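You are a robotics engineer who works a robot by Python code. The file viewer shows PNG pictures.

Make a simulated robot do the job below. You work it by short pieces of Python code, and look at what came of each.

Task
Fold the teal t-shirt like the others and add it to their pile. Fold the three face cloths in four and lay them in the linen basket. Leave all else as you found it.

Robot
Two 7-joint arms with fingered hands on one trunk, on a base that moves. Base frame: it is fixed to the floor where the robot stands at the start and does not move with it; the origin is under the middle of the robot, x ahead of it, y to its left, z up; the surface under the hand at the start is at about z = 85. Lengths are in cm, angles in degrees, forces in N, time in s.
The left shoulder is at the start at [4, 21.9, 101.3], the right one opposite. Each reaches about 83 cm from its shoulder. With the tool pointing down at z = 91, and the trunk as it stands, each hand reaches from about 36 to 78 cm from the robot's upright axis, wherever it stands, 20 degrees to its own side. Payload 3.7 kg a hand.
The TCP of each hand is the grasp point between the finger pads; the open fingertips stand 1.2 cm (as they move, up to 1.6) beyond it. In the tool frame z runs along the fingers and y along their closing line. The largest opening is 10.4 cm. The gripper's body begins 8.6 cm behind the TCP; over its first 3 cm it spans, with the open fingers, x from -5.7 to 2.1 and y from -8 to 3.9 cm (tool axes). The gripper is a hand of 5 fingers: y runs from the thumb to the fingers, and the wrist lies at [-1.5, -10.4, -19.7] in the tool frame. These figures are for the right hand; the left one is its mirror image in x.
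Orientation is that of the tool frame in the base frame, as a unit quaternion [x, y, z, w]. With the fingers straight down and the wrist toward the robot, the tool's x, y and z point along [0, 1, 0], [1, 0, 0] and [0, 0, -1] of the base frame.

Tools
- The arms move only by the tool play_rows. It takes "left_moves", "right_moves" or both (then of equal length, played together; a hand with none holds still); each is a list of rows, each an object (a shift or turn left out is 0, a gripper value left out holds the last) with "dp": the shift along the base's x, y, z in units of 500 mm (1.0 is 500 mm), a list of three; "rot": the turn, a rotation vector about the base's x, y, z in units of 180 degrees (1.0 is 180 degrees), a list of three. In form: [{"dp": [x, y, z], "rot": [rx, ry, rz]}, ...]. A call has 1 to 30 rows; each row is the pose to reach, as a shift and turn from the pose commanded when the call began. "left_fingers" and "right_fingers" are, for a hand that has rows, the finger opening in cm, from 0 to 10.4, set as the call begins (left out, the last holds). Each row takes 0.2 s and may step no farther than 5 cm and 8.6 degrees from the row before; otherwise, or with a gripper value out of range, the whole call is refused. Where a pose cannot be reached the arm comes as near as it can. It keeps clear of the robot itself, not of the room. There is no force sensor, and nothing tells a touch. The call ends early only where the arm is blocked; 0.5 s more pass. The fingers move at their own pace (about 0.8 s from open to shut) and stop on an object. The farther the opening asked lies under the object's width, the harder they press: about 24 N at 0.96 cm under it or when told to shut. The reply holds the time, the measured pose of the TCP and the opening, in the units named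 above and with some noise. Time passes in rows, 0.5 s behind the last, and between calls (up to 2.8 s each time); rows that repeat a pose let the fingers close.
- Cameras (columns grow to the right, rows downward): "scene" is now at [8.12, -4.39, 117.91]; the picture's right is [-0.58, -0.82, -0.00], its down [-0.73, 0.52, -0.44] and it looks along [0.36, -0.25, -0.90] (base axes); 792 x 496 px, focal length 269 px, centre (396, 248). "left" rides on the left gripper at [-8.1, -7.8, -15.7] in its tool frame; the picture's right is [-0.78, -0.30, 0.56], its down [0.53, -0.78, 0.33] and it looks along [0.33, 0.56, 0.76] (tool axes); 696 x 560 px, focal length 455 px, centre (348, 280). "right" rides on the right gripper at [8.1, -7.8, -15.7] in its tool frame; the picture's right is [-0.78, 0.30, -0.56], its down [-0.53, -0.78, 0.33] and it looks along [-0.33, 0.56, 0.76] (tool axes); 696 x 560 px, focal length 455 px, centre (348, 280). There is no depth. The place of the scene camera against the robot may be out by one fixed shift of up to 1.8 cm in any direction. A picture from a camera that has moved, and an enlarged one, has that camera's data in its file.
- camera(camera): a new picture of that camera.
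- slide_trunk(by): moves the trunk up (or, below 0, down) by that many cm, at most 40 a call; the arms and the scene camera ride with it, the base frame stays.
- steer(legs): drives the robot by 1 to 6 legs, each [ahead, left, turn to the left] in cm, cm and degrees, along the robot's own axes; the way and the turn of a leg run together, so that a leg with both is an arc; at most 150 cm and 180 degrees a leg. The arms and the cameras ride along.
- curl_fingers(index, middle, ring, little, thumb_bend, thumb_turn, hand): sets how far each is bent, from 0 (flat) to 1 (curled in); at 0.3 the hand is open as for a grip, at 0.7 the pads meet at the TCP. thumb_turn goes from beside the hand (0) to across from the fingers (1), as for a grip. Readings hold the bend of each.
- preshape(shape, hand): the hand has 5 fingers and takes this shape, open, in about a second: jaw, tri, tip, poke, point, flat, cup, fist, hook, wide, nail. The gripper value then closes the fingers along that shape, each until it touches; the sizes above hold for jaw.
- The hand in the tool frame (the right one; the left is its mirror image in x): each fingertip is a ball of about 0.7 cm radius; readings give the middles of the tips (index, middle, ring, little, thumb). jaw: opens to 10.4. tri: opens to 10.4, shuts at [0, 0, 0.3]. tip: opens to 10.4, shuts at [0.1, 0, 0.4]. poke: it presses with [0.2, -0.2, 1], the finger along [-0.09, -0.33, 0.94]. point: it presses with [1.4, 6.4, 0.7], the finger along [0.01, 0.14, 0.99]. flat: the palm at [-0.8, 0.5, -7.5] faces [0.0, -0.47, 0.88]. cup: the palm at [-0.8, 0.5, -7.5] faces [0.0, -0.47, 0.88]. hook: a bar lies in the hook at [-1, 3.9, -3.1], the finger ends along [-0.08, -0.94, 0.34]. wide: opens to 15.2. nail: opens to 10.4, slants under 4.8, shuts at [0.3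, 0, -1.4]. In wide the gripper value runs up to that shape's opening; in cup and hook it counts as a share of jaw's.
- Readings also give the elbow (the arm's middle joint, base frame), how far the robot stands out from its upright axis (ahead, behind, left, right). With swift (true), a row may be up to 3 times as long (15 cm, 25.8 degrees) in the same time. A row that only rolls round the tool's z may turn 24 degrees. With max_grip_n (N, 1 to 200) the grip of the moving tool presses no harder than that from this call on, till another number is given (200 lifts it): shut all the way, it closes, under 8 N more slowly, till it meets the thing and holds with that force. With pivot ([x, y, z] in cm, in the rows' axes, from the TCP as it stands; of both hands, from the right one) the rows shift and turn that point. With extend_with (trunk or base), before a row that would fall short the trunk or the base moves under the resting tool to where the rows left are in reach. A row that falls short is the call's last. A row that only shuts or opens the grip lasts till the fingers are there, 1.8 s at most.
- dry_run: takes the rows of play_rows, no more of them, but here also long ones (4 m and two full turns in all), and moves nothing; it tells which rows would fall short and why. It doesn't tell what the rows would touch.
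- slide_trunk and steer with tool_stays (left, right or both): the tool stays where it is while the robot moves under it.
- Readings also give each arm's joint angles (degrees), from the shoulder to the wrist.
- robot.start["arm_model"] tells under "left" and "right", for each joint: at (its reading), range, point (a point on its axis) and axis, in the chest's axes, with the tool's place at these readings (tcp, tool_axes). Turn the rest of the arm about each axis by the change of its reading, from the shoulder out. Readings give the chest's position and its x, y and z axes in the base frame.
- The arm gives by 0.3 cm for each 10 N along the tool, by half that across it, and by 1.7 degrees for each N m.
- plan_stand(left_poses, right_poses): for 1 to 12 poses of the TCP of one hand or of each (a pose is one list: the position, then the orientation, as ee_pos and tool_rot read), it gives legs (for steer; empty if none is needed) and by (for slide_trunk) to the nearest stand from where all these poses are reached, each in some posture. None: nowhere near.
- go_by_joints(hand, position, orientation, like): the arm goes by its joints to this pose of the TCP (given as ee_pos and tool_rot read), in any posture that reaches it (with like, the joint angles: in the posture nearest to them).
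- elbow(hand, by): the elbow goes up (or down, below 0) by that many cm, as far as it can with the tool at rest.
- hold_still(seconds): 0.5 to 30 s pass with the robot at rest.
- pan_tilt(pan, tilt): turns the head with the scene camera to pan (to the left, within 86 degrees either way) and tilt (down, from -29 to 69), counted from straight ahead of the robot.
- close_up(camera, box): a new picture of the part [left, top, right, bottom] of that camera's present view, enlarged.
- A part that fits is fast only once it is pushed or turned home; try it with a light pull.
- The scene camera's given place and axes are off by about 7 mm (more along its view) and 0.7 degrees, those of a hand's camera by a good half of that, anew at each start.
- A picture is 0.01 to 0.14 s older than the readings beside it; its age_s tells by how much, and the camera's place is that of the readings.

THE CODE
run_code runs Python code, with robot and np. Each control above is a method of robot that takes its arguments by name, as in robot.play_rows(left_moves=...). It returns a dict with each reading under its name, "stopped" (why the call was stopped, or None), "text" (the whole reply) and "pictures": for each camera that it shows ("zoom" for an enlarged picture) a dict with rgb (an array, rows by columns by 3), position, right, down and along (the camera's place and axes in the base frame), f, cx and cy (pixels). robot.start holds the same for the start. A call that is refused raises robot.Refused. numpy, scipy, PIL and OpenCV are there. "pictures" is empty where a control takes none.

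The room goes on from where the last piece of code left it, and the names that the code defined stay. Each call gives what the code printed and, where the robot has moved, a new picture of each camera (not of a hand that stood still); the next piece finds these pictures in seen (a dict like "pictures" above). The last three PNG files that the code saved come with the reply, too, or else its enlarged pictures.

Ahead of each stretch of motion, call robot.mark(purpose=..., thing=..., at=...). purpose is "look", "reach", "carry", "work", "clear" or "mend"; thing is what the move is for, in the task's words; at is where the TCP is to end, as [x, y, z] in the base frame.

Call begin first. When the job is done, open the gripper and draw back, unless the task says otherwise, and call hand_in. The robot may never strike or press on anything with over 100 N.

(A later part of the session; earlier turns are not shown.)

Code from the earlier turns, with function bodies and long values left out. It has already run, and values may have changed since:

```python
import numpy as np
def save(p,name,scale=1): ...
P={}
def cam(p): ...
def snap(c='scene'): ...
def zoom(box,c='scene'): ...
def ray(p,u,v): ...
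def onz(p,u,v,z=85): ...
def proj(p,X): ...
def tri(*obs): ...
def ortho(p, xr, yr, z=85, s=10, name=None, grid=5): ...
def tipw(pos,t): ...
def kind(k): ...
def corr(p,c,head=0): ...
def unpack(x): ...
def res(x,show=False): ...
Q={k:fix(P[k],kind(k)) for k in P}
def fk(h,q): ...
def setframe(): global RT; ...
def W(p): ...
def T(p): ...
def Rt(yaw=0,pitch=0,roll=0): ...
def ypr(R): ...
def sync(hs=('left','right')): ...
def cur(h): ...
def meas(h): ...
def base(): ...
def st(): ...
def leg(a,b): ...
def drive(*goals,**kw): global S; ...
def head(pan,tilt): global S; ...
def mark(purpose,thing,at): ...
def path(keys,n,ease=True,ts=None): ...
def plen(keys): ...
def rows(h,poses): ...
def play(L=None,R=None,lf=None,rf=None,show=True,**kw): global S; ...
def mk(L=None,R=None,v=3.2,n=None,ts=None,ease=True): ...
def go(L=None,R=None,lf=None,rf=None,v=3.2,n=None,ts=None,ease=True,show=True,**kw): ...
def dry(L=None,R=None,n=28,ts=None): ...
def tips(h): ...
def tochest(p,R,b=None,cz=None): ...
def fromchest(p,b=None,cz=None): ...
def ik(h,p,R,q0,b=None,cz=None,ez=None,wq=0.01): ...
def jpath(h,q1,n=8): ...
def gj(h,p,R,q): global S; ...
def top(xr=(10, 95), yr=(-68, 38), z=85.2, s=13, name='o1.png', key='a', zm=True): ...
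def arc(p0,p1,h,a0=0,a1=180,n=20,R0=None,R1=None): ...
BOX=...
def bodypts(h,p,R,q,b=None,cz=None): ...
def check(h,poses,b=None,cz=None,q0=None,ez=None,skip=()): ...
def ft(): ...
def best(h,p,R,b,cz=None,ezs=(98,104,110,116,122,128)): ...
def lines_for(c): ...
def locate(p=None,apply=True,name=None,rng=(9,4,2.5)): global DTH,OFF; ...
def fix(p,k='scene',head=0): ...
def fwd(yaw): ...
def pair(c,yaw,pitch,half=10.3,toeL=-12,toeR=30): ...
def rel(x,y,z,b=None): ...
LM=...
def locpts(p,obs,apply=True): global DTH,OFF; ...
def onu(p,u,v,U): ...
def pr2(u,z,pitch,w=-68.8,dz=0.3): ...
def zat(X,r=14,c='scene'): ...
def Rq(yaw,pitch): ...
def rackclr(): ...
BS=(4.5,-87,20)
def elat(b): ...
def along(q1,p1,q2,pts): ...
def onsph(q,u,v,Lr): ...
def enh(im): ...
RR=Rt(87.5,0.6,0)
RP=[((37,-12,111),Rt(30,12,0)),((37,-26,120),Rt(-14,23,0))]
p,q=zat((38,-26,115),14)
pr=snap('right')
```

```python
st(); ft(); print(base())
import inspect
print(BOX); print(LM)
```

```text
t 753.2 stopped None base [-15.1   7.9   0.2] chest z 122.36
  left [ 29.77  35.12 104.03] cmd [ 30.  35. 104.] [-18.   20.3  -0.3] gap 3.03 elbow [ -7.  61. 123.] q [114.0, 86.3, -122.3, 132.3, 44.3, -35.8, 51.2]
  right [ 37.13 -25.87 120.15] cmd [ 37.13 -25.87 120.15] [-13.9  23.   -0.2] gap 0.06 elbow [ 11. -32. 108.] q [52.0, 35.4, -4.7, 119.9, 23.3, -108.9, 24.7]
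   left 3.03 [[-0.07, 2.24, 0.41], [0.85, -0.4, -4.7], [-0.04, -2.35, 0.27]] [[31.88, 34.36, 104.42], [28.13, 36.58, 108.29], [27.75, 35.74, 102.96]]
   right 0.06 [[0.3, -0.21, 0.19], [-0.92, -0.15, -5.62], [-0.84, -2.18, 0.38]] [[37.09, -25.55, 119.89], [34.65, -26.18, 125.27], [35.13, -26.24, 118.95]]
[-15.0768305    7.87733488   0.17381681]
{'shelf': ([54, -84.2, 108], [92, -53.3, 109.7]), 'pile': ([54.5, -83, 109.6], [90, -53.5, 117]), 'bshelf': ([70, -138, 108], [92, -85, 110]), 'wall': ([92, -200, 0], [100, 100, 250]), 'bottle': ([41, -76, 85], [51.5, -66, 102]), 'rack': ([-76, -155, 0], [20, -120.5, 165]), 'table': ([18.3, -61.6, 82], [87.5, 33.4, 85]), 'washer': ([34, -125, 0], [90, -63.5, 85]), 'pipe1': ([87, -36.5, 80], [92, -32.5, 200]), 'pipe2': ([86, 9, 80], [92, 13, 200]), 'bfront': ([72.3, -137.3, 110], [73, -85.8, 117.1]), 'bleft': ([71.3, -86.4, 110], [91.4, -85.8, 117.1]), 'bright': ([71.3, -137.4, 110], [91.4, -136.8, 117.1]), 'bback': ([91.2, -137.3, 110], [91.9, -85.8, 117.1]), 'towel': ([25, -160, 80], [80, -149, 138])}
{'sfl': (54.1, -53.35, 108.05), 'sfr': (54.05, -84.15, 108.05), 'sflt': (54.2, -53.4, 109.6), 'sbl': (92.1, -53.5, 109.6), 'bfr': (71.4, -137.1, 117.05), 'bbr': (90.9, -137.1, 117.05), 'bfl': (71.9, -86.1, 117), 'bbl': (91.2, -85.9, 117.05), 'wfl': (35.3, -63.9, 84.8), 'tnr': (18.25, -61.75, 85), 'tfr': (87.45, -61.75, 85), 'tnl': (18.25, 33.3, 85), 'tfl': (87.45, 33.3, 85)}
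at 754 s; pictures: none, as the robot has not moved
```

```python
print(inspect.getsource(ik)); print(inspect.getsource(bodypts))
for b in [BS,(6,-88,20),(7,-88,20),(6,-89,15)]:
  print('BASE',b,'elbow',elat(b))
  for yaw in (0,8):
    w=-125.5
    check('right',[(np.array(p),Rt(yaw,pi)) for p,pi in [((70,w,120.7),17),((74.3,w,120.2),10),((77.2,w,117.3),5),((79.2,w,114.7),4),((81.5,w,113.5),5),((84.4,w,113.3),8),((86,w,115),10)]],b=b,cz=122.3)
```

```text
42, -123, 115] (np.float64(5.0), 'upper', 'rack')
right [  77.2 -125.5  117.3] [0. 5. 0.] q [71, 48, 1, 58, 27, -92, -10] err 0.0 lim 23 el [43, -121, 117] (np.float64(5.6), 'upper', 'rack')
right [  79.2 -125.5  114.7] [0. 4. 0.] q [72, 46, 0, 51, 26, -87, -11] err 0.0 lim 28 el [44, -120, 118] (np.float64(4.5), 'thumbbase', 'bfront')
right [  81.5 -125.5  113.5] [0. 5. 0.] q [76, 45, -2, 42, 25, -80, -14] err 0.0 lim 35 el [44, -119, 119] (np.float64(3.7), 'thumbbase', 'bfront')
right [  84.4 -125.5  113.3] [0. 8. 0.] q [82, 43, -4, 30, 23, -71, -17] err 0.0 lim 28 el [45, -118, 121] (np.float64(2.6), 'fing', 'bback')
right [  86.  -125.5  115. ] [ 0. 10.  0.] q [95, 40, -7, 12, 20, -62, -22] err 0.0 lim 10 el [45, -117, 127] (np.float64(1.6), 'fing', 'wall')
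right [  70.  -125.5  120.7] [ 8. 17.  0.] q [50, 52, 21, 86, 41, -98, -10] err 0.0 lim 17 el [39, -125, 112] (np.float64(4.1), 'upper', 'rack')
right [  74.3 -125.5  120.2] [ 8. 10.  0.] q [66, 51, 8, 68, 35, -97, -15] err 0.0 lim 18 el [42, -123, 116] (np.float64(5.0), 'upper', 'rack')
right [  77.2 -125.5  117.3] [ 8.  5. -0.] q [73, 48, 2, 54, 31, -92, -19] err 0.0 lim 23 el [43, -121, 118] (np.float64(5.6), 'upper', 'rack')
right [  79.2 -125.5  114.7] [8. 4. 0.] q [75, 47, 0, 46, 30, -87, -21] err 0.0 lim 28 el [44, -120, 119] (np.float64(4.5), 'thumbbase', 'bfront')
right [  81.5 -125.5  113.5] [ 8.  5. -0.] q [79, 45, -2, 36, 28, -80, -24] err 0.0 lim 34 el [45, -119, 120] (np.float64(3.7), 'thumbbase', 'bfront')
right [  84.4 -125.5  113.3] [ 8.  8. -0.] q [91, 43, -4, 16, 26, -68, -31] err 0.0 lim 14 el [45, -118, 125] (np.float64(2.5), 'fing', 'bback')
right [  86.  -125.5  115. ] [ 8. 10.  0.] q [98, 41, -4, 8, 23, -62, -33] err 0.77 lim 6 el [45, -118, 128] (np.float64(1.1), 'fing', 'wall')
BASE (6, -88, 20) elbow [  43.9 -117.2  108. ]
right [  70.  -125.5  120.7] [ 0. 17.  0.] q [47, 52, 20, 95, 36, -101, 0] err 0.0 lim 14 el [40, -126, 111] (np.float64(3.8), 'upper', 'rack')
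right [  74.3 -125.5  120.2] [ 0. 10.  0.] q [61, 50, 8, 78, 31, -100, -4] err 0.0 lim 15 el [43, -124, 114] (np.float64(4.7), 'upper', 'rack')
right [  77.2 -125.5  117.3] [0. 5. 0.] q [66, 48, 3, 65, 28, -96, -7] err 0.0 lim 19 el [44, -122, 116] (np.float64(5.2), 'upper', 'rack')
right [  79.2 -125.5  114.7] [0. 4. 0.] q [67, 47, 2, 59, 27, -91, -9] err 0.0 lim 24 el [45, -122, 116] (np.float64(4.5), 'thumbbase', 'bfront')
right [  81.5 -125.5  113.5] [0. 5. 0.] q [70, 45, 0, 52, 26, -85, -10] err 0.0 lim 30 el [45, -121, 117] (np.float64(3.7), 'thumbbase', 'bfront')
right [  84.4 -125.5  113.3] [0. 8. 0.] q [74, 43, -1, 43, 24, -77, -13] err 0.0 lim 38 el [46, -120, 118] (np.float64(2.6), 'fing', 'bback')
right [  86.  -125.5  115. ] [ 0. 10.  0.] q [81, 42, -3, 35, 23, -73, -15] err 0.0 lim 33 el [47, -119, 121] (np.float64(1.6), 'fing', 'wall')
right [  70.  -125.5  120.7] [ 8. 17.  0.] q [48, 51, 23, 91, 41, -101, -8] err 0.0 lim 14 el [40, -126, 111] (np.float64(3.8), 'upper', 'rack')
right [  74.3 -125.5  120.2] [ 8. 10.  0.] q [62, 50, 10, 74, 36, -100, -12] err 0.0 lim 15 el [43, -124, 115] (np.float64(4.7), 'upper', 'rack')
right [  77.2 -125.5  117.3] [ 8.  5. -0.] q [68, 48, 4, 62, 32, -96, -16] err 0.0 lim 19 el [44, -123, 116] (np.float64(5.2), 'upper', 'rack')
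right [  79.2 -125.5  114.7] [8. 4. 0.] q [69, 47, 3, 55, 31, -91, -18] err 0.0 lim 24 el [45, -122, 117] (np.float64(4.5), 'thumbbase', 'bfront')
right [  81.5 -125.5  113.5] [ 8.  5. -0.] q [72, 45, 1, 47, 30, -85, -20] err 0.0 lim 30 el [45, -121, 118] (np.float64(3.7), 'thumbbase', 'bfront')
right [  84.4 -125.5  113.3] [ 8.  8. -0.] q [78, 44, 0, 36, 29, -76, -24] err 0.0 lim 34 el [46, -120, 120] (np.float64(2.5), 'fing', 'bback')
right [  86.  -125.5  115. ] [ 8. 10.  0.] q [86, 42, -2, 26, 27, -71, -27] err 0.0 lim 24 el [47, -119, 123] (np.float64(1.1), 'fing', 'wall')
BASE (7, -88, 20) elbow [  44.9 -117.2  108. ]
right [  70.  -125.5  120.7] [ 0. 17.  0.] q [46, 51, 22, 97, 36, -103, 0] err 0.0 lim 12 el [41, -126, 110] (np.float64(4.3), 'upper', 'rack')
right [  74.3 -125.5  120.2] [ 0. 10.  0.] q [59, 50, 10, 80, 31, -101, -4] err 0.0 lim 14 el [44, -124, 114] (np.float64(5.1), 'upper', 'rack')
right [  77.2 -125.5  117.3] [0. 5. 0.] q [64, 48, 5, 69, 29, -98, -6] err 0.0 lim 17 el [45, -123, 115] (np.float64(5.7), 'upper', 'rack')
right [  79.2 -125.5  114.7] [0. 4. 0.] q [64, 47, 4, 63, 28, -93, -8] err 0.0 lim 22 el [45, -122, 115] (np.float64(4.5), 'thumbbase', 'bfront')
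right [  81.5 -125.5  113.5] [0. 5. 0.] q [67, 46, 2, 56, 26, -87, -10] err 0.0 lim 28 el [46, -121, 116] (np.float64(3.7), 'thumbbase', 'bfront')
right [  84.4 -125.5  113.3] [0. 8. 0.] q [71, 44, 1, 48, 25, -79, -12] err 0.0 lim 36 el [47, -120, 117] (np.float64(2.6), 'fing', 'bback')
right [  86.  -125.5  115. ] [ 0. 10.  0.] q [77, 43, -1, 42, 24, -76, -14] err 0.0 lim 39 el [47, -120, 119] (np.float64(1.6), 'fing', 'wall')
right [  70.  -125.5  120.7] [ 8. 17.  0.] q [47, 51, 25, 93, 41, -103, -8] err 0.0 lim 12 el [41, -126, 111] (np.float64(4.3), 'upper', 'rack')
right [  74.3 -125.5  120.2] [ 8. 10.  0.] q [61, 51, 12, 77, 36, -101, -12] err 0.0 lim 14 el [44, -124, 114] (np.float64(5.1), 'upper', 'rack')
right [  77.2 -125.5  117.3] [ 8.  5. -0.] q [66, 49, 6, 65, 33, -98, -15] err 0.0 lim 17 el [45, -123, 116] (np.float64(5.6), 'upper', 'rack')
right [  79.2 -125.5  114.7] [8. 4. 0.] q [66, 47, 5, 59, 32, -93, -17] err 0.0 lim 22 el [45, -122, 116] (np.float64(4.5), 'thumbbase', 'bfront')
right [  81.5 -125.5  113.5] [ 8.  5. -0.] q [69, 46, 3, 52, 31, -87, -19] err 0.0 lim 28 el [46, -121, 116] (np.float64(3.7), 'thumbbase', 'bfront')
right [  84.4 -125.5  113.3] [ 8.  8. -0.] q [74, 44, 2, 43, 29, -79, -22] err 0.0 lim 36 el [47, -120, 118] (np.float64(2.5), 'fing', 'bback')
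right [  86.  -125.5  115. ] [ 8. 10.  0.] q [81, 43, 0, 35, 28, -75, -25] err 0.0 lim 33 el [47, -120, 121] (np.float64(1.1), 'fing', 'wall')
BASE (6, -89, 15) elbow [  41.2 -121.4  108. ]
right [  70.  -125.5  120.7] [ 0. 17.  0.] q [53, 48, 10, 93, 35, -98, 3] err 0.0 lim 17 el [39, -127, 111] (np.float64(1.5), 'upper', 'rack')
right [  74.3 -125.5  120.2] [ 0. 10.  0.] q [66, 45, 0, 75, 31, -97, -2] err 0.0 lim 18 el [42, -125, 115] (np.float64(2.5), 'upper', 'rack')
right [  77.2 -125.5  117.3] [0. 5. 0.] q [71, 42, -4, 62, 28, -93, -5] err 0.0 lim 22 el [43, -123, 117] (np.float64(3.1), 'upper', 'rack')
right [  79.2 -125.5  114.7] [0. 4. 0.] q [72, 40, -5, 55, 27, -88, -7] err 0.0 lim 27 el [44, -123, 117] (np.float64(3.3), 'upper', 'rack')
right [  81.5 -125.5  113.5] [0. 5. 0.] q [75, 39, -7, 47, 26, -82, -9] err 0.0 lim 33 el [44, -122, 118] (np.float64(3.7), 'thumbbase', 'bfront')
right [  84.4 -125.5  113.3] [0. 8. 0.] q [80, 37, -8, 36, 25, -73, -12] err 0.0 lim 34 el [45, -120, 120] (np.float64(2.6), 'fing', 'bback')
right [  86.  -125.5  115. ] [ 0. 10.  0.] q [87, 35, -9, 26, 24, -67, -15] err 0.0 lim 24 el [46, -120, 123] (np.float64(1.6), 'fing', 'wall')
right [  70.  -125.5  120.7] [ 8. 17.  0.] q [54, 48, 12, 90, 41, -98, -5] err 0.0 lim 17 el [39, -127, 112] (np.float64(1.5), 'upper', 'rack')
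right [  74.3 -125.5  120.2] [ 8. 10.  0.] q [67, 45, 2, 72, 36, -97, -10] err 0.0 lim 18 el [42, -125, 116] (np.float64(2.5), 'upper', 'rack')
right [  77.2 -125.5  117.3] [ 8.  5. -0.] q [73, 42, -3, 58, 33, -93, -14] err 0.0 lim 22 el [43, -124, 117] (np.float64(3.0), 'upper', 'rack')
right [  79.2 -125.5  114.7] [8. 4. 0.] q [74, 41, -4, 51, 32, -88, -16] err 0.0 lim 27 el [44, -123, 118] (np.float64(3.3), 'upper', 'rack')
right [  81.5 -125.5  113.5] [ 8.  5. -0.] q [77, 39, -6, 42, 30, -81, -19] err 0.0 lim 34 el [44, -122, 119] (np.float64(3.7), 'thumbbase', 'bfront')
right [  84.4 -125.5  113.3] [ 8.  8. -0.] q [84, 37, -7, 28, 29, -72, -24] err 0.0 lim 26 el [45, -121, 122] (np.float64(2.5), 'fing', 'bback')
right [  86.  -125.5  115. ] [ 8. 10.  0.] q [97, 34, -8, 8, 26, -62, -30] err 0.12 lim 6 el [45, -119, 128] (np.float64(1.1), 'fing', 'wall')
at 754 s; pictures: none, as the robot has not moved
```

```python
mark('carry','white face cloth',(84,-126,113.3))
drive((-11,-68.5,11),(5,-87,20))
head(-24,36)
ft(); rackclr()
p=snap(); save(p,'o1.png',2)
q=fix(p)
for k in ('sfl','sfr','bfr','bfl','bbl','bbr','wfl'): print(k,np.round(proj(q,LM[k]),1))
```

```text
[[-3.38, -76.53, 10.83], [10.48, -22.13, 9.0]]
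t 765.6 stopped stopped in leg 2: the robot was blocked; the commanded pose is now the measured one base [  3.2 -83.4  19.3] chest z 122.34
  left [ 37.07 -42.57 104.05] cmd [ 37.07 -42.57 104.05] [ 0.6 20.2  0.1] gap 3.03 elbow [ -7. -30. 123.] q [113.9, 86.1, -122.3, 132.4, 44.2, -36.2, 51.1]
  right [ 63.71 -97.9  120.03] cmd [ 63.71 -97.9  120.03] [ 4.9 22.9 -0. ] gap 0.14 elbow [  41. -113.  108.] q [52.0, 35.4, -4.8, 119.9, 23.3, -108.9, 24.9]
t: 765.6
left_ee_pos: [41.98, -37.32, 104.05]
left_tool_rot: [0.643, 0.746, 0.133, 0.114]
left_finger_gap: 3.03
left_shape: tip
left_bend: [0.58, 0.93, 0.95, 0.96, 0.58, 1.0]
left_fingertips: [[-0.07, 2.24, 0.41], [0.85, -0.4, -4.7], [2.49, -0.77, -5.55], [3.61, -0.76, -6.21], [-0.04, -2.35, 0.27]]
left_joint angles: [113.9, 86.1, -122.3, 132.4, 44.2, -36.2, 51.1]
left_elbow: [-3.27, -30.74, 122.96]
right_ee_pos: [75.91, -88.5, 120.03]
right_tool_rot: [0.612, 0.765, 0.155, 0.124]
right_finger_gap: 0.14
right_shape: tip
right_bend: [0.71, 1.0, 1.0, 1.0, 0.62, 1.0]
right_fingertips: [[0.33, -0.13, 0.13], [-0.92, -0.15, -5.62], [-2.53, -0.46, -6.42], [-3.6, -0.6, -6.95], [-0.61, -2.16, 0.34]]
right_joint angles: [52.0, 35.4, -4.8, 119.9, 23.3, -108.9, 24.9]
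right_elbow: [55.49, -106.23, 108.01]
trunk travel left (down, up): [-46.0, 1.1]
robot x, y, heading: [13.95, -82.37, 27.1]
stands out: [54.2, 29.7, 60.2, 47.6]
chest position: [14.34, -81.88, 122.34]
chest axes: [[0.8908, 0.4544, -0.0023], [-0.4544, 0.8908, 0.0007], [0.0023, 0.0004, 1.0]]
head pan, tilt: [0.0, 54.1]
stopped in leg 2: the robot was blocked; the commanded pose is now the measured one
   left 3.03 [[-0.07, 2.24, 0.41], [0.85, -0.4, -4.7], [-0.04, -2.35, 0.27]] [[39.14, -42.25, 104.46], [34.9, -41.38, 108.36], [34.78, -42.27, 103.02]]
   right 0.14 [[0.33, -0.13, 0.13], [-0.92, -0.15, -5.62], [-0.61, -2.16, 0.34]] [[63.51, -97.33, 119.95], [61.36, -98.76, 125.24], [61.81, -98.42, 118.97]]
upper arm axis to rack corner 14.6 elbow [  41.1 -112.7  108. ]
sfl [203.2 288.6]
sfr [376.9 279.2]
bfr [603.6 186.3]
bfl [382.1 193. ]
bbl [378.5 163.2]
bbr [556.1 158.9]
wfl [269.2 456.6]
at 768 s; pictures: scene, right, left, o1.png
```

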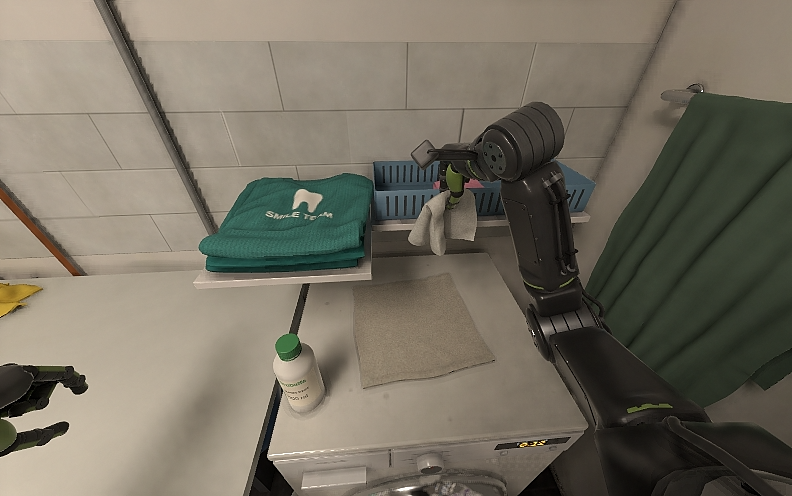

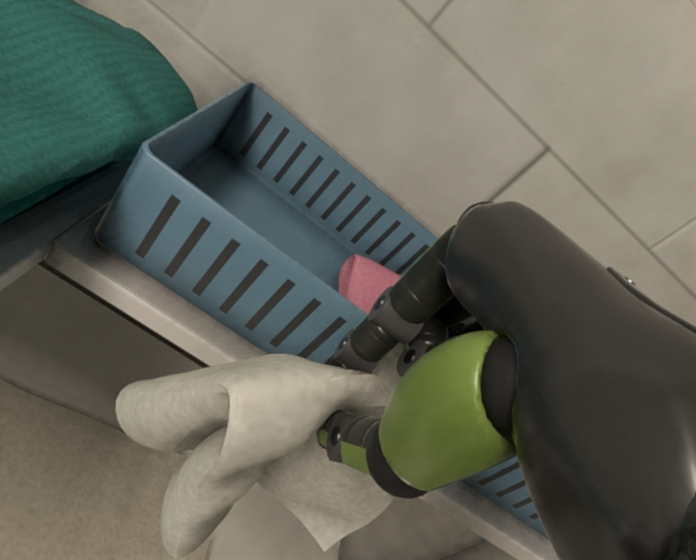

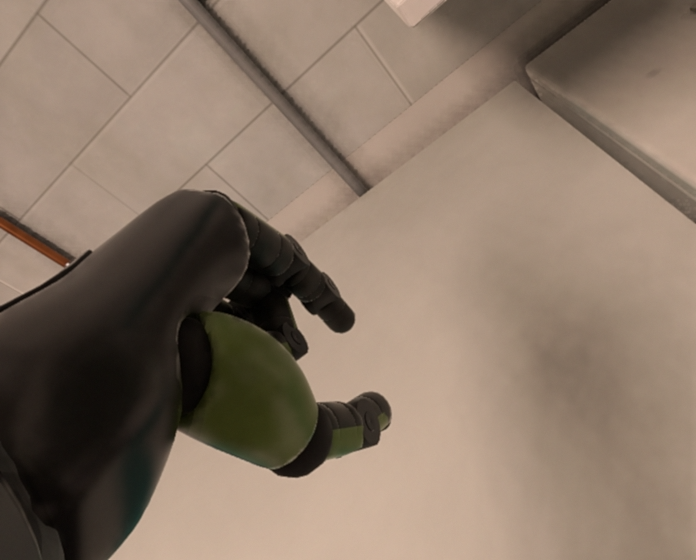

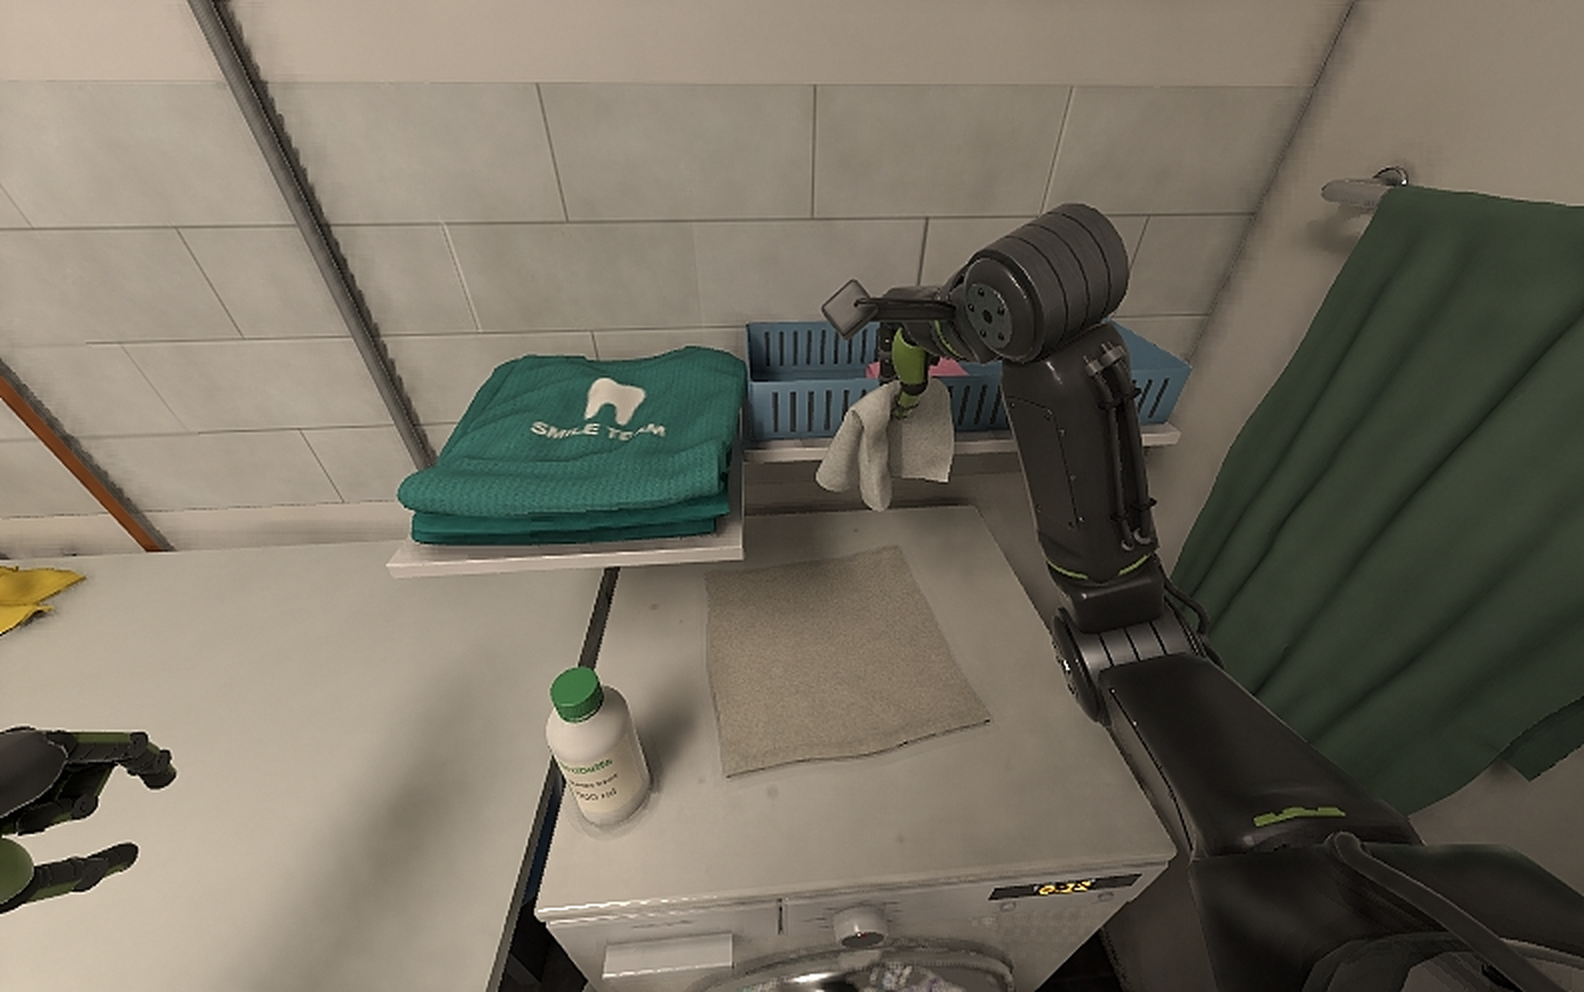

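```python
locpts(p,{'sfl':(194.5,288.5),'sfr':(371.5,279.5),'wfl':(268.5,456),'sflt':(194,282.5)},apply=False)
LM.update({'bfr':(72.4,-137.1,117.05),'bfl':(72.9,-86.1,117),'bbl':(91.6,-85.9,117.05)})
locpts(p,{'sfl':(194.5,288.5),'sfr':(371.5,279.5),'wfl':(268.5,456),'bfr':(595,183),'bfl':(375,190.5),'bbl':(373.5,162)},apply=False)
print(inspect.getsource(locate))
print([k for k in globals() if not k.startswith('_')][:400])
```

```text
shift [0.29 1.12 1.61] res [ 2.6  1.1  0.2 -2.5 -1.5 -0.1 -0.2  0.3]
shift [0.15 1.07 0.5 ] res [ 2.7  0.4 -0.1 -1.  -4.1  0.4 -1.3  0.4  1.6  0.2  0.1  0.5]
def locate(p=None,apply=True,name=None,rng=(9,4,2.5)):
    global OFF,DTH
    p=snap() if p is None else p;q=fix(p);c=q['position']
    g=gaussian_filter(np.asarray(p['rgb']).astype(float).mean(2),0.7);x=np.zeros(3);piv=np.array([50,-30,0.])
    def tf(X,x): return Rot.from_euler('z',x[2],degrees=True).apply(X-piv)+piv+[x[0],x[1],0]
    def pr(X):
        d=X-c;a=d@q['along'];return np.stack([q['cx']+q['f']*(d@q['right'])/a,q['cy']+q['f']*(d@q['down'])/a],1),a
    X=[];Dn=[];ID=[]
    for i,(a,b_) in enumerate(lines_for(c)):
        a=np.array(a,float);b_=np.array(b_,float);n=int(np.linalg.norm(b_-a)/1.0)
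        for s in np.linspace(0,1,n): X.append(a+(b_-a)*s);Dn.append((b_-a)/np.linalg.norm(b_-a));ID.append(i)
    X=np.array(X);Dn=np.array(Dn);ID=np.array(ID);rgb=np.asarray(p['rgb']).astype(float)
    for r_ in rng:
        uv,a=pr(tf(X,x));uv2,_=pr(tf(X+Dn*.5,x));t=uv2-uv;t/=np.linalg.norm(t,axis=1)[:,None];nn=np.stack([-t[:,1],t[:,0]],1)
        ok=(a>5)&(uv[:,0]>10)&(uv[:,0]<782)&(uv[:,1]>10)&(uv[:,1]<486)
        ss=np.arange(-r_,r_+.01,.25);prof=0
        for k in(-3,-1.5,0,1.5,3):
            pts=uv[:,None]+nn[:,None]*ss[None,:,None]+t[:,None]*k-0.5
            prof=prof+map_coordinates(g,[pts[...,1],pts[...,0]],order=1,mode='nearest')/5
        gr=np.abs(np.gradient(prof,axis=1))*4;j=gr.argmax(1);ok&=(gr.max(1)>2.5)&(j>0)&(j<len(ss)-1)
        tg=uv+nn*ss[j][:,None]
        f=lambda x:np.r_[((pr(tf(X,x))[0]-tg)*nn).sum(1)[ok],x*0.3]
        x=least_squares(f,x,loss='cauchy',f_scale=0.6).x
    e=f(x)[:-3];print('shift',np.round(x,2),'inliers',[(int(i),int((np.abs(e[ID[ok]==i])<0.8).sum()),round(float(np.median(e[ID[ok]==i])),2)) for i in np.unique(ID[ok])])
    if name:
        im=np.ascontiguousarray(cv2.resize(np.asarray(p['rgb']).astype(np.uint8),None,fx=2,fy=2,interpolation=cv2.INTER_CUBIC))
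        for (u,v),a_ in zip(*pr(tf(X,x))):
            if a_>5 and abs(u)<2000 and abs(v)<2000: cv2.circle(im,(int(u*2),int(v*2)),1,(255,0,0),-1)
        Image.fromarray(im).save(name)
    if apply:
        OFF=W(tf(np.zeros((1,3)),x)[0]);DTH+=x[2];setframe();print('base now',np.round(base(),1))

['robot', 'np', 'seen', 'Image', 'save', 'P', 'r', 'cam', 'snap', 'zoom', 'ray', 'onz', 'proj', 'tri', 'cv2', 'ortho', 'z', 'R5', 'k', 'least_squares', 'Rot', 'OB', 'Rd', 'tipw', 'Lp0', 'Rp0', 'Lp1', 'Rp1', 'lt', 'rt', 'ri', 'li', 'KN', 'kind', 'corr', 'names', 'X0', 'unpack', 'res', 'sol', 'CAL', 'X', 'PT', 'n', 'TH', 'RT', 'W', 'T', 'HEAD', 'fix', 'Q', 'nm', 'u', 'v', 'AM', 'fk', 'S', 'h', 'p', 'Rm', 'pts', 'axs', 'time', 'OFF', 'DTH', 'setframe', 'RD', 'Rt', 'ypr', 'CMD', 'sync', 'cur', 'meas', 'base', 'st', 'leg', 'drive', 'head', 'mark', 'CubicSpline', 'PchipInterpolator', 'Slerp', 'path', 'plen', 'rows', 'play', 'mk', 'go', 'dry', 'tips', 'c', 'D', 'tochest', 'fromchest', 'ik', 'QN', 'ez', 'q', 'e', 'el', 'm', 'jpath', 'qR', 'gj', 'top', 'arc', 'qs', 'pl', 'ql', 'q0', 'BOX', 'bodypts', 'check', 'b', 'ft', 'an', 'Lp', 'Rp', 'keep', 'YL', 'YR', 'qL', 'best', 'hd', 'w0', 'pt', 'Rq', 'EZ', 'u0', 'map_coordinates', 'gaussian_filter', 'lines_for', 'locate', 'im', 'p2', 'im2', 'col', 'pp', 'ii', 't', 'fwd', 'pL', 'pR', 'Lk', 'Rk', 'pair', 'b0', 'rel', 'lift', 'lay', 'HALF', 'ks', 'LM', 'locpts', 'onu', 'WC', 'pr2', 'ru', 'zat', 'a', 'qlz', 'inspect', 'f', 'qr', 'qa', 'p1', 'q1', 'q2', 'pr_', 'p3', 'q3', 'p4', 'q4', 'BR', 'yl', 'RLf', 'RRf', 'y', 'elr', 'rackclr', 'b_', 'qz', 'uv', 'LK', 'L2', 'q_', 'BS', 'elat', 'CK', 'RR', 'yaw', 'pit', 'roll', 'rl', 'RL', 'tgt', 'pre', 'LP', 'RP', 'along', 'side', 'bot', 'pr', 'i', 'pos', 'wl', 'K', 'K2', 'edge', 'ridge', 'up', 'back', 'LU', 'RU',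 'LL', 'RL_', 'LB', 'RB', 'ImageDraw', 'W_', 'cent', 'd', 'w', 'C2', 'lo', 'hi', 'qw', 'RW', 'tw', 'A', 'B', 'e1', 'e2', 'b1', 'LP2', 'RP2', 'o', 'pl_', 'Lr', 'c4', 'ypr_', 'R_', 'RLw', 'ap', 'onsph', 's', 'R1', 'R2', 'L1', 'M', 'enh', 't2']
at 768 s; pictures: none, as the robot has not moved
```

```python
pz=zoom([170,140,620,300]); save(pz,'o1.png',2); qz=fix(pz)
for k in ('sfl','sflt','sfr','bfr','bfl','bbl','bbr'): print(k,np.round(proj(qz,LM[k])*2,1))
print(np.asarray(pz['rgb']).shape)
locate(apply=False,name='o2.png')
```

```text
sfl [116.8 737.6]
sflt [105.6 713.7]
sfr [728.4 704.5]
bfr [1515.8  371.1]
bfl [746.  394.2]
bbl [733.9 294.2]
bbr [1359.4  280.7]
(496, 792, 3)
shift [ 0.22  1.15 -0.35] inliers [(0, 58, -0.24), (1, 1, 0.09), (4, 30, -0.02), (5, 8, 0.12)]
at 768 s; pictures: o1.png, o2.png
```

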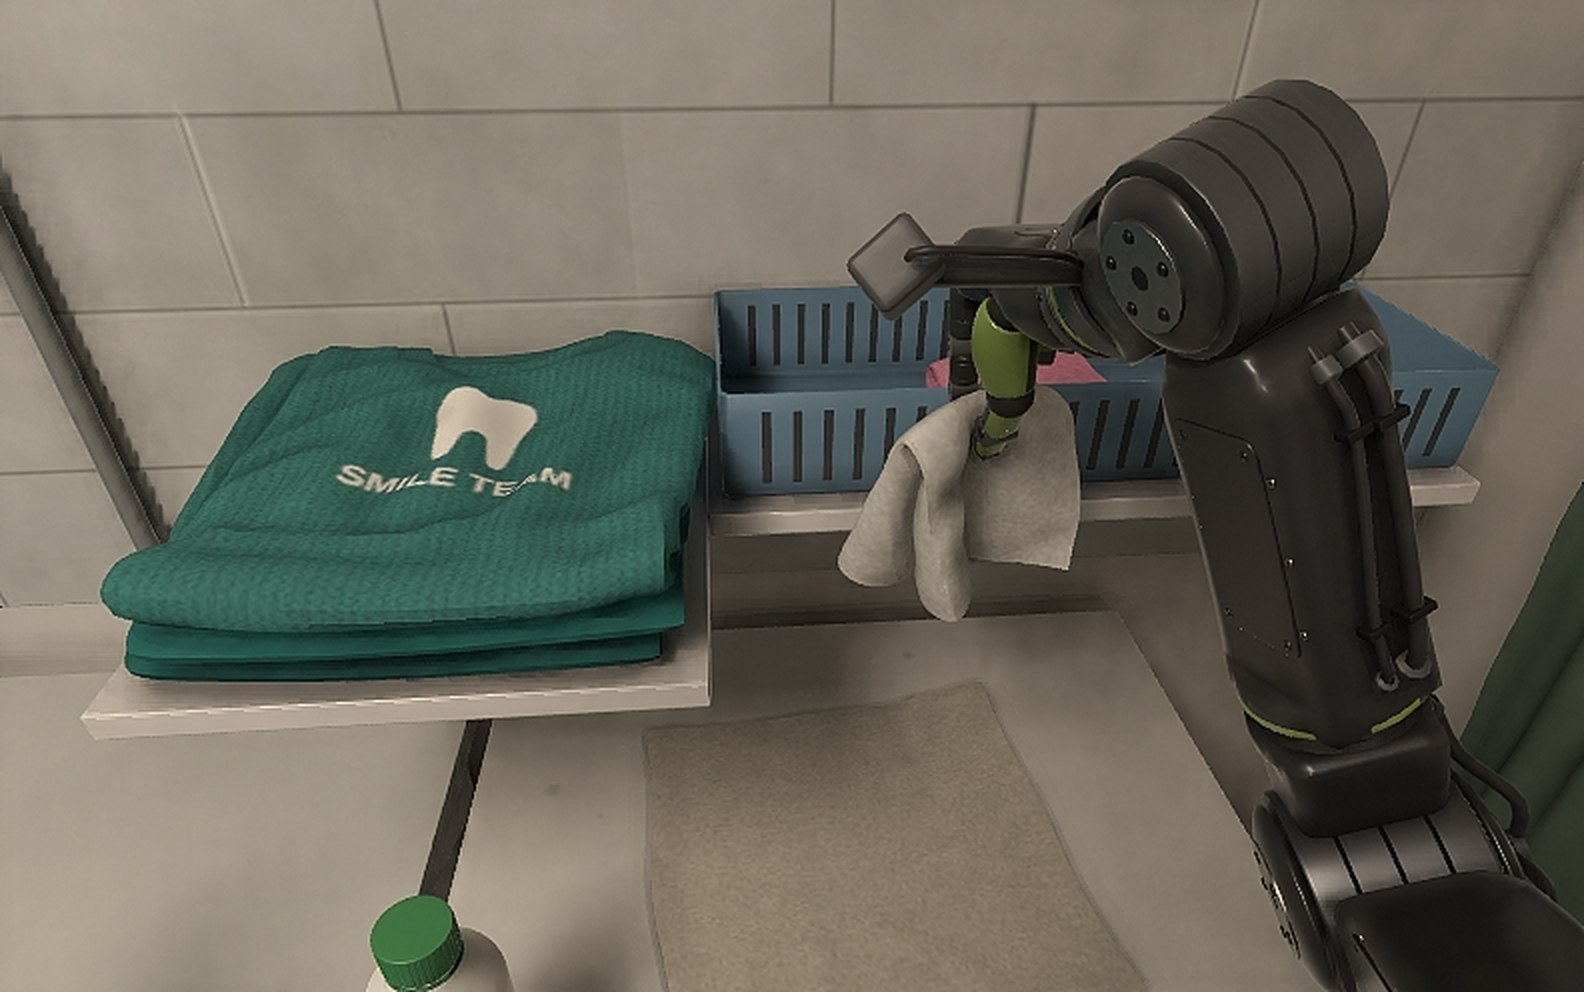

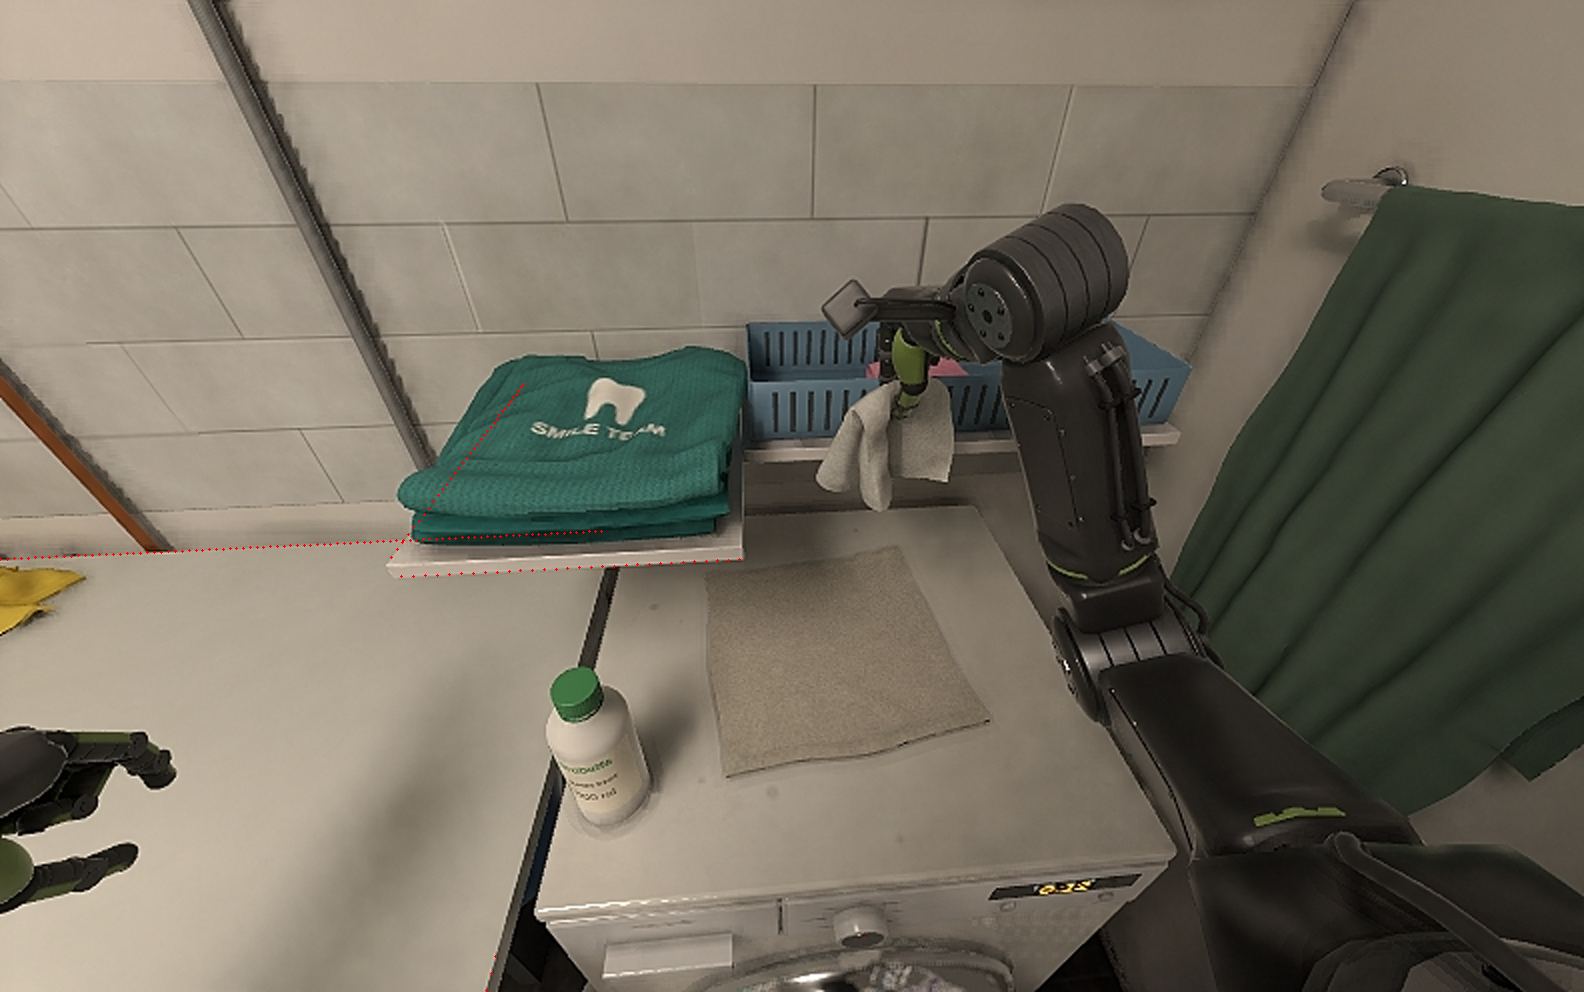

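```python
locpts(pz,{'sfl':(93/2,739/2),'sflt':(81/2,714/2),'sfr':(710/2,704/2),'bfr':(1497/2,366/2),'bfl':(722/2,393/2),'bbl':(715/2,291/2)},apply=True)
sync(); st()
for w in (-124,-125.5):
  for yaw in (-2,-10):
    print('w',w,'yaw',yaw)
    check('right',[(np.array(p),Rt(yaw,pi)) for p,pi in [((70,w,120.7),17),((77.2,w,117.3),7),((79.2,w,114.7),6),((81.5,w,113.5),8),((83.5,w,113.3),12),((85,w,115),16)]])
```

```text
shift [0.09 1.17 0.35] res [ 0.1  0.   0.3  0.5 -1.6 -0.3 -2.1  1.3  2.1  0.3  0.8  1.4]
base now [  2.9 -84.2  19. ]
t 767.2 stopped None base [  2.9 -84.2  19. ] chest z 122.32
  left [ 36.97 -43.23 104.08] cmd [ 36.97 -43.23 104.08] [ 0.4 20.1 -0. ] gap 3.03 elbow [ -7. -31. 123.] q [113.9, 86.1, -122.3, 132.4, 44.2, -36.2, 51.1]
  right [ 63.34 -98.84 120.12] cmd [ 63.34 -98.84 120.12] [ 4.6 23.  -0.1] gap 0.14 elbow [  41. -114.  108.] q [52.0, 35.4, -4.9, 119.9, 23.3, -108.9, 24.9]
w -124 yaw -2
right [  70.  -124.   120.7] [-2. 17.  0.] q [52, 53, 14, 85, 35, -94, -1] err 0.0 lim 21 el [37, -123, 113] (np.float64(4.7), 'upper', 'rack')
right [  77.2 -124.   117.3] [-2.  7.  0.] q [74, 46, -1, 53, 26, -87, -10] err 0.0 lim 28 el [42, -118, 118] (np.float64(6.9), 'thumbbase', 'bfront')
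right [  79.2 -124.   114.7] [-2.  6. -0.] q [76, 45, -2, 44, 24, -81, -12] err 0.0 lim 34 el [42, -117, 119] (np.float64(4.3), 'thumbbase', 'bfront')
right [  81.5 -124.   113.5] [-2.  8.  0.] q [79, 43, -3, 36, 23, -74, -14] err 0.0 lim 34 el [43, -116, 120] (np.float64(3.2), 'thumbbase', 'bfront')
right [  83.5 -124.   113.3] [-2. 12. -0.] q [80, 42, -3, 31, 24, -67, -16] err 0.0 lim 29 el [43, -116, 120] (np.float64(3.1), 'thumbbase', 'bfront')
right [  85 -124  115] [-2. 16.  0.] q [83, 42, -3, 28, 23, -62, -18] err 0.0 lim 26 el [43, -116, 122] (np.float64(3.2), 'fing', 'wall')
w -124 yaw -10
right [  70.  -124.   120.7] [-10.  17.   0.] q [52, 53, 10, 88, 29, -95, 7] err 0.0 lim 20 el [37, -122, 112] (np.float64(4.8), 'upper', 'rack')
right [  77.2 -124.   117.3] [-10.   7.  -0.] q [72, 46, -2, 56, 21, -88, -1] err 0.0 lim 27 el [42, -118, 118] (np.float64(6.9), 'thumbbase', 'bfront')
right [  79.2 -124.   114.7] [-10.   6.  -0.] q [74, 44, -4, 48, 20, -82, -2] err 0.0 lim 33 el [42, -117, 118] (np.float64(4.3), 'thumbbase', 'bfront')
right [  81.5 -124.   113.5] [-10.   8.   0.] q [76, 43, -5, 41, 19, -75, -4] err 0.0 lim 39 el [43, -116, 119] (np.float64(3.2), 'thumbbase', 'bfront')
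right [  83.5 -124.   113.3] [-10.  12.  -0.] q [77, 42, -5, 37, 18, -68, -4] err 0.0 lim 35 el [43, -116, 119] (np.float64(3.2), 'thumbbase', 'bfront')
right [  85 -124  115] [-10.  16.  -0.] q [80, 41, -5, 34, 18, -63, -5] err 0.0 lim 32 el [43, -115, 120] (np.float64(3.1), 'fing', 'wall')
w -125.5 yaw -2
right [  70.  -125.5  120.7] [-2. 17.  0.] q [53, 54, 15, 83, 35, -93, -3] err 0.0 lim 22 el [37, -123, 113] (np.float64(4.5), 'upper', 'rack')
right [  77.2 -125.5  117.3] [-2.  7.  0.] q [75, 47, 0, 50, 25, -86, -13] err 0.0 lim 29 el [42, -119, 119] (np.float64(6.9), 'thumbbase', 'bfront')
right [  79.2 -125.5  114.7] [-2.  6. -0.] q [78, 45, -2, 41, 24, -80, -15] err 0.0 lim 35 el [42, -118, 120] (np.float64(4.3), 'thumbbase', 'bfront')
right [  81.5 -125.5  113.5] [-2.  8.  0.] q [82, 44, -3, 31, 23, -72, -17] err 0.0 lim 29 el [43, -117, 121] (np.float64(3.2), 'thumbbase', 'bfront')
right [  83.5 -125.5  113.3] [-2. 12. -0.] q [84, 43, -3, 26, 23, -64, -19] err 0.0 lim 24 el [43, -116, 122] (np.float64(3.1), 'thumbbase', 'bfront')
right [  85.  -125.5  115. ] [-2. 16.  0.] q [88, 42, -3, 20, 23, -59, -22] err 0.0 lim 18 el [43, -116, 124] (np.float64(3.2), 'fing', 'wall')
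w -125.5 yaw -10
right [  70.  -125.5  120.7] [-10.  17.   0.] q [52, 54, 12, 86, 30, -94, 5] err 0.0 lim 21 el [37, -123, 113] (np.float64(4.5), 'upper', 'rack')
right [  77.2 -125.5  117.3] [-10.   7.  -0.] q [73, 47, -2, 53, 21, -86, -3] err 0.0 lim 29 el [42, -118, 118] (np.float64(6.9), 'thumbbase', 'bfront')
right [  79.2 -125.5  114.7] [-10.   6.  -0.] q [75, 45, -3, 45, 20, -81, -5] err 0.0 lim 34 el [42, -117, 119] (np.float64(4.3), 'thumbbase', 'bfront')
right [  81.5 -125.5  113.5] [-10.   8.   0.] q [78, 43, -4, 37, 19, -73, -6] err 0.0 lim 35 el [43, -117, 120] (np.float64(3.2), 'thumbbase', 'bfront')
right [  83.5 -125.5  113.3] [-10.  12.  -0.] q [79, 42, -4, 33, 18, -66, -7] err 0.0 lim 31 el [43, -116, 120] (np.float64(3.2), 'thumbbase', 'bfront')
right [  85.  -125.5  115. ] [-10.  16.  -0.] q [82, 42, -5, 30, 18, -61, -8] err 0.0 lim 28 el [43, -116, 121] (np.float64(3.1), 'fing', 'wall')
at 768 s; pictures: none, as the robot has not moved
```

```python
w=-125.5
K=[((65,-110,120.6),Rt(1,21)),((67,-121.5,120.9),Rt(-2,19)),((70,-125.2,121),Rt(-3,16)),((74.3,w,120.6),Rt(-3,10)),((77.2,w,117.6),Rt(-3,5)),((79.2,w,114.8),Rt(-3,3)),((81.5,w,113.6),Rt(-3,5)),((84.0,w,113.3),Rt(-3,10))]
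K=[(np.array(a,float),b) for a,b in K]
check('right',K)
dry(R=K,n=28)
```

```text
right [  65.  -110.   120.6] [ 1. 21. -0.] q [47, 44, 9, 112, 30, -104, 15] err 0.0 lim 11 el [38, -119, 109] (np.float64(6.6), 'upper', 'rack')
right [  67.  -121.5  120.9] [-2. 19. -0.] q [46, 51, 18, 97, 35, -98, 3] err 0.0 lim 17 el [37, -122, 110] (np.float64(4.3), 'upper', 'rack')
right [  70.  -125.2  121. ] [-3. 16.  0.] q [55, 53, 13, 82, 34, -95, -2] err 0.0 lim 20 el [38, -123, 113] (np.float64(4.8), 'upper', 'rack')
right [  74.3 -125.5  120.6] [-3. 10. -0.] q [71, 50, 2, 63, 28, -92, -8] err 0.0 lim 23 el [41, -120, 118] (np.float64(7.1), 'upper', 'rack')
right [  77.2 -125.5  117.6] [-3.  5.  0.] q [79, 47, -3, 46, 24, -87, -12] err 0.0 lim 28 el [42, -118, 120] (np.float64(7.4), 'thumbbase', 'bfront')
right [  79.2 -125.5  114.8] [-3.  3.  0.] q [83, 45, -5, 34, 22, -80, -15] err 0.0 lim 32 el [43, -117, 122] (np.float64(4.7), 'thumbbase', 'bfront')
right [  81.5 -125.5  113.6] [-3.  5.  0.] q [89, 43, -7, 20, 21, -70, -18] err 0.0 lim 18 el [43, -116, 124] (np.float64(3.7), 'thumbbase', 'bfront')
right [  84.  -125.5  113.3] [-3. 10. -0.] q [96, 41, -7, 8, 20, -57, -22] err 0.17 lim 6 el [43, -115, 127] (np.float64(3.2), 'fing', 'bback')
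every row is in reach
right fingertips at the last pose, as now bent (base frame): [[99.9, -111.5, 113.1], [98.9, -112.8, 118.9], [98.6, -114.5, 119.5], [98.6, -115.7, 120.0], [98.0, -112.6, 112.6]]
at 768 s; pictures: scene
```

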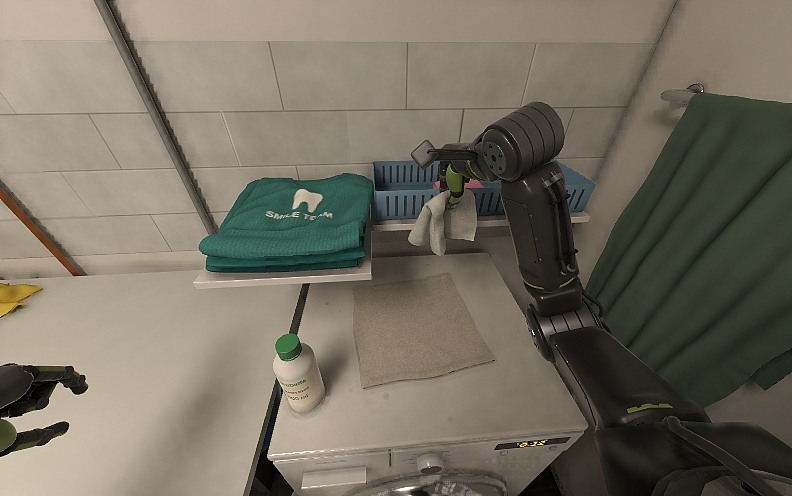

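```python
w=-125.3
K=[((65,-110,120.6),Rt(1,21)),((67,-121.5,120.9),Rt(-3,19)),((70,-125.0,121),Rt(-5,16)),((74.3,w,120.6),Rt(-5,10)),((77.2,w,117.6),Rt(-5,5)),((79.2,w,114.9),Rt(-5,4)),((81.5,w,113.6),Rt(-5,7.5)),((84.0,w,113.3),Rt(-5,13))]
K=[(np.array(a,float),b) for a,b in K]
check('right',K[-3:])
mark('carry','white face cloth',K[-1][0])
go(R=K,n=28,ts=[0,7,14,18,22.5,27,30.5,33.5,37])
ft(); rackclr()
robot.hold_still(seconds=0.5) if False else None
q=fix(snap('right'),'right'); ortho(q,(66,95),(-142,-100),z=112,s=22,name='o1.png')
```

```text
right [  79.2 -125.3  114.9] [-5.  4. -0.] q [81, 46, -7, 38, 24, -80, -11] err 0.0 lim 35 el [42, -118, 121] (np.float64(4.7), 'thumbbase', 'bfront')
right [  81.5 -125.3  113.6] [-5.   7.5  0. ] q [81, 44, -7, 33, 24, -72, -12] err 0.0 lim 31 el [43, -117, 121] (np.float64(3.3), 'thumbbase', 'bfront')
right [  84.  -125.3  113.3] [-5. 13.  0.] q [82, 43, -6, 28, 24, -63, -14] err 0.0 lim 26 el [43, -116, 121] (np.float64(3.2), 'thumbbase', 'bfront')
t 773.7 stopped None base [  2.9 -84.2  19. ] chest z 122.39
  left [ 36.98 -43.28 104.09] cmd [ 36.97 -43.23 104.08] [ 0.4 20.1 -0. ] gap 3.03 elbow [ -7. -31. 123.] q [113.9, 86.1, -122.3, 132.3, 44.2, -36.2, 51.2]
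  right [  83.99 -125.32  113.51] cmd [  84.  -125.3  113.3] [-5.3 12.9 -0.2] gap 0.2 elbow [  43. -117.  121.] q [80.7, 43.9, -6.7, 30.9, 25.1, -64.4, -13.0]
   left 3.03 [[-0.07, 2.24, 0.41], [0.85, -0.4, -4.7], [-0.04, -2.35, 0.27]] [[39.23, -43.34, 104.47], [34.99, -42.44, 108.37], [34.87, -43.34, 103.03]]
   right 0.2 [[0.37, -0.22, 0.25], [-0.92, -0.15, -5.62], [-0.61, -2.16, 0.34]] [[83.87, -124.93, 113.22], [82.51, -126.08, 118.96], [81.91, -125.74, 112.7]]
upper arm axis to rack corner 12.9 elbow [  42.9 -116.5  120.5]
at 774 s; pictures: scene, right, o1.png
```

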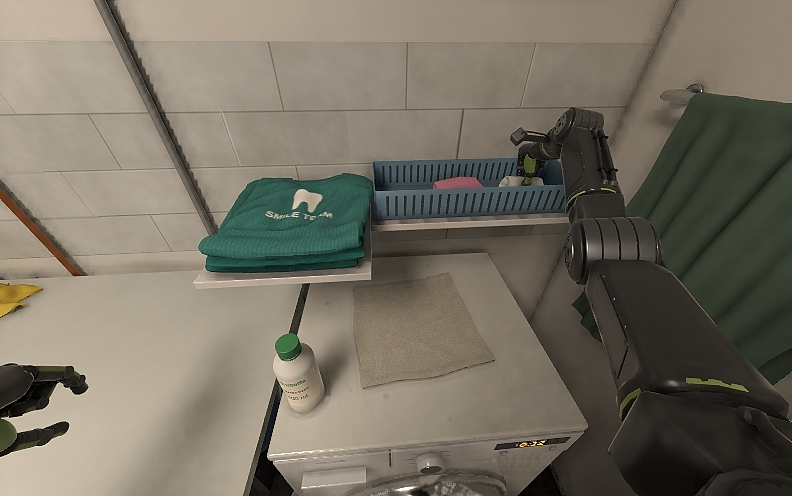

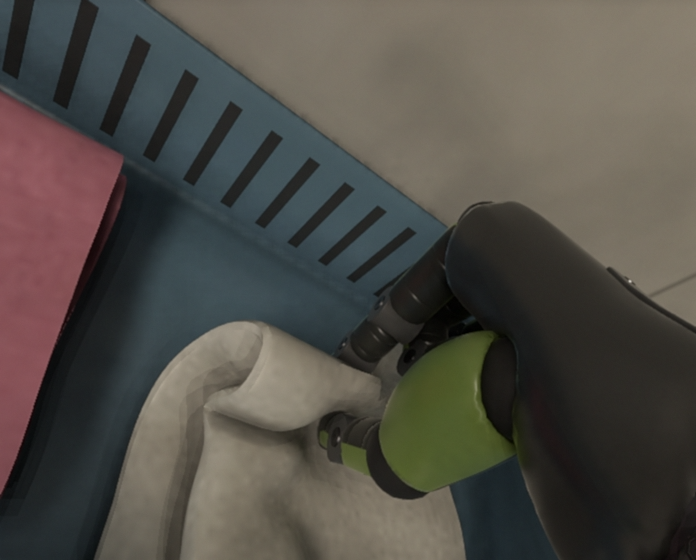

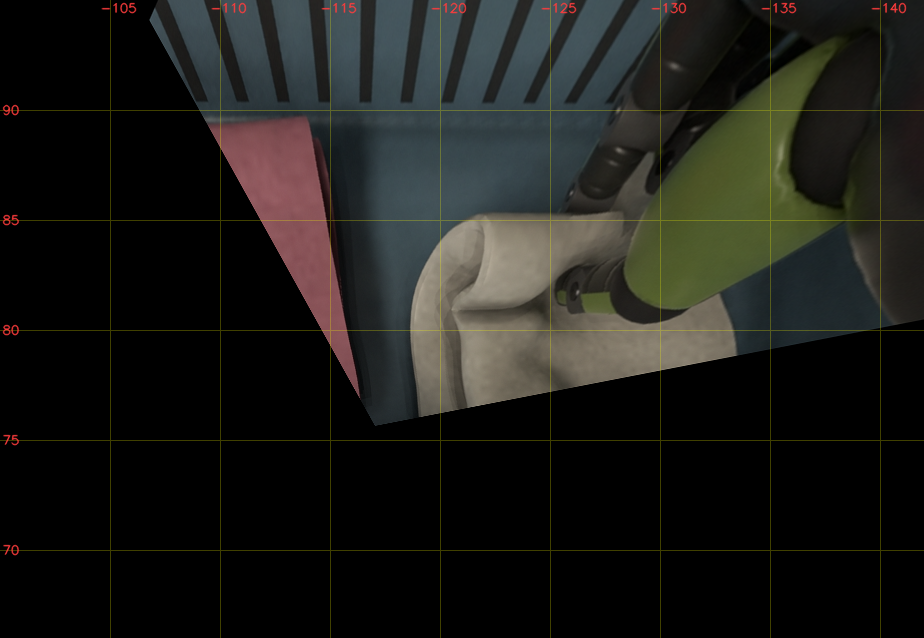

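```python
p1=zoom([100,260,480,560],'right'); save(p1,'o1.png',1.5)
p2=zoom([480,140,580,215]); save(p2,'o2.png',1.5)
```

```text
at 774 s; pictures: o1.png, o2.png
```

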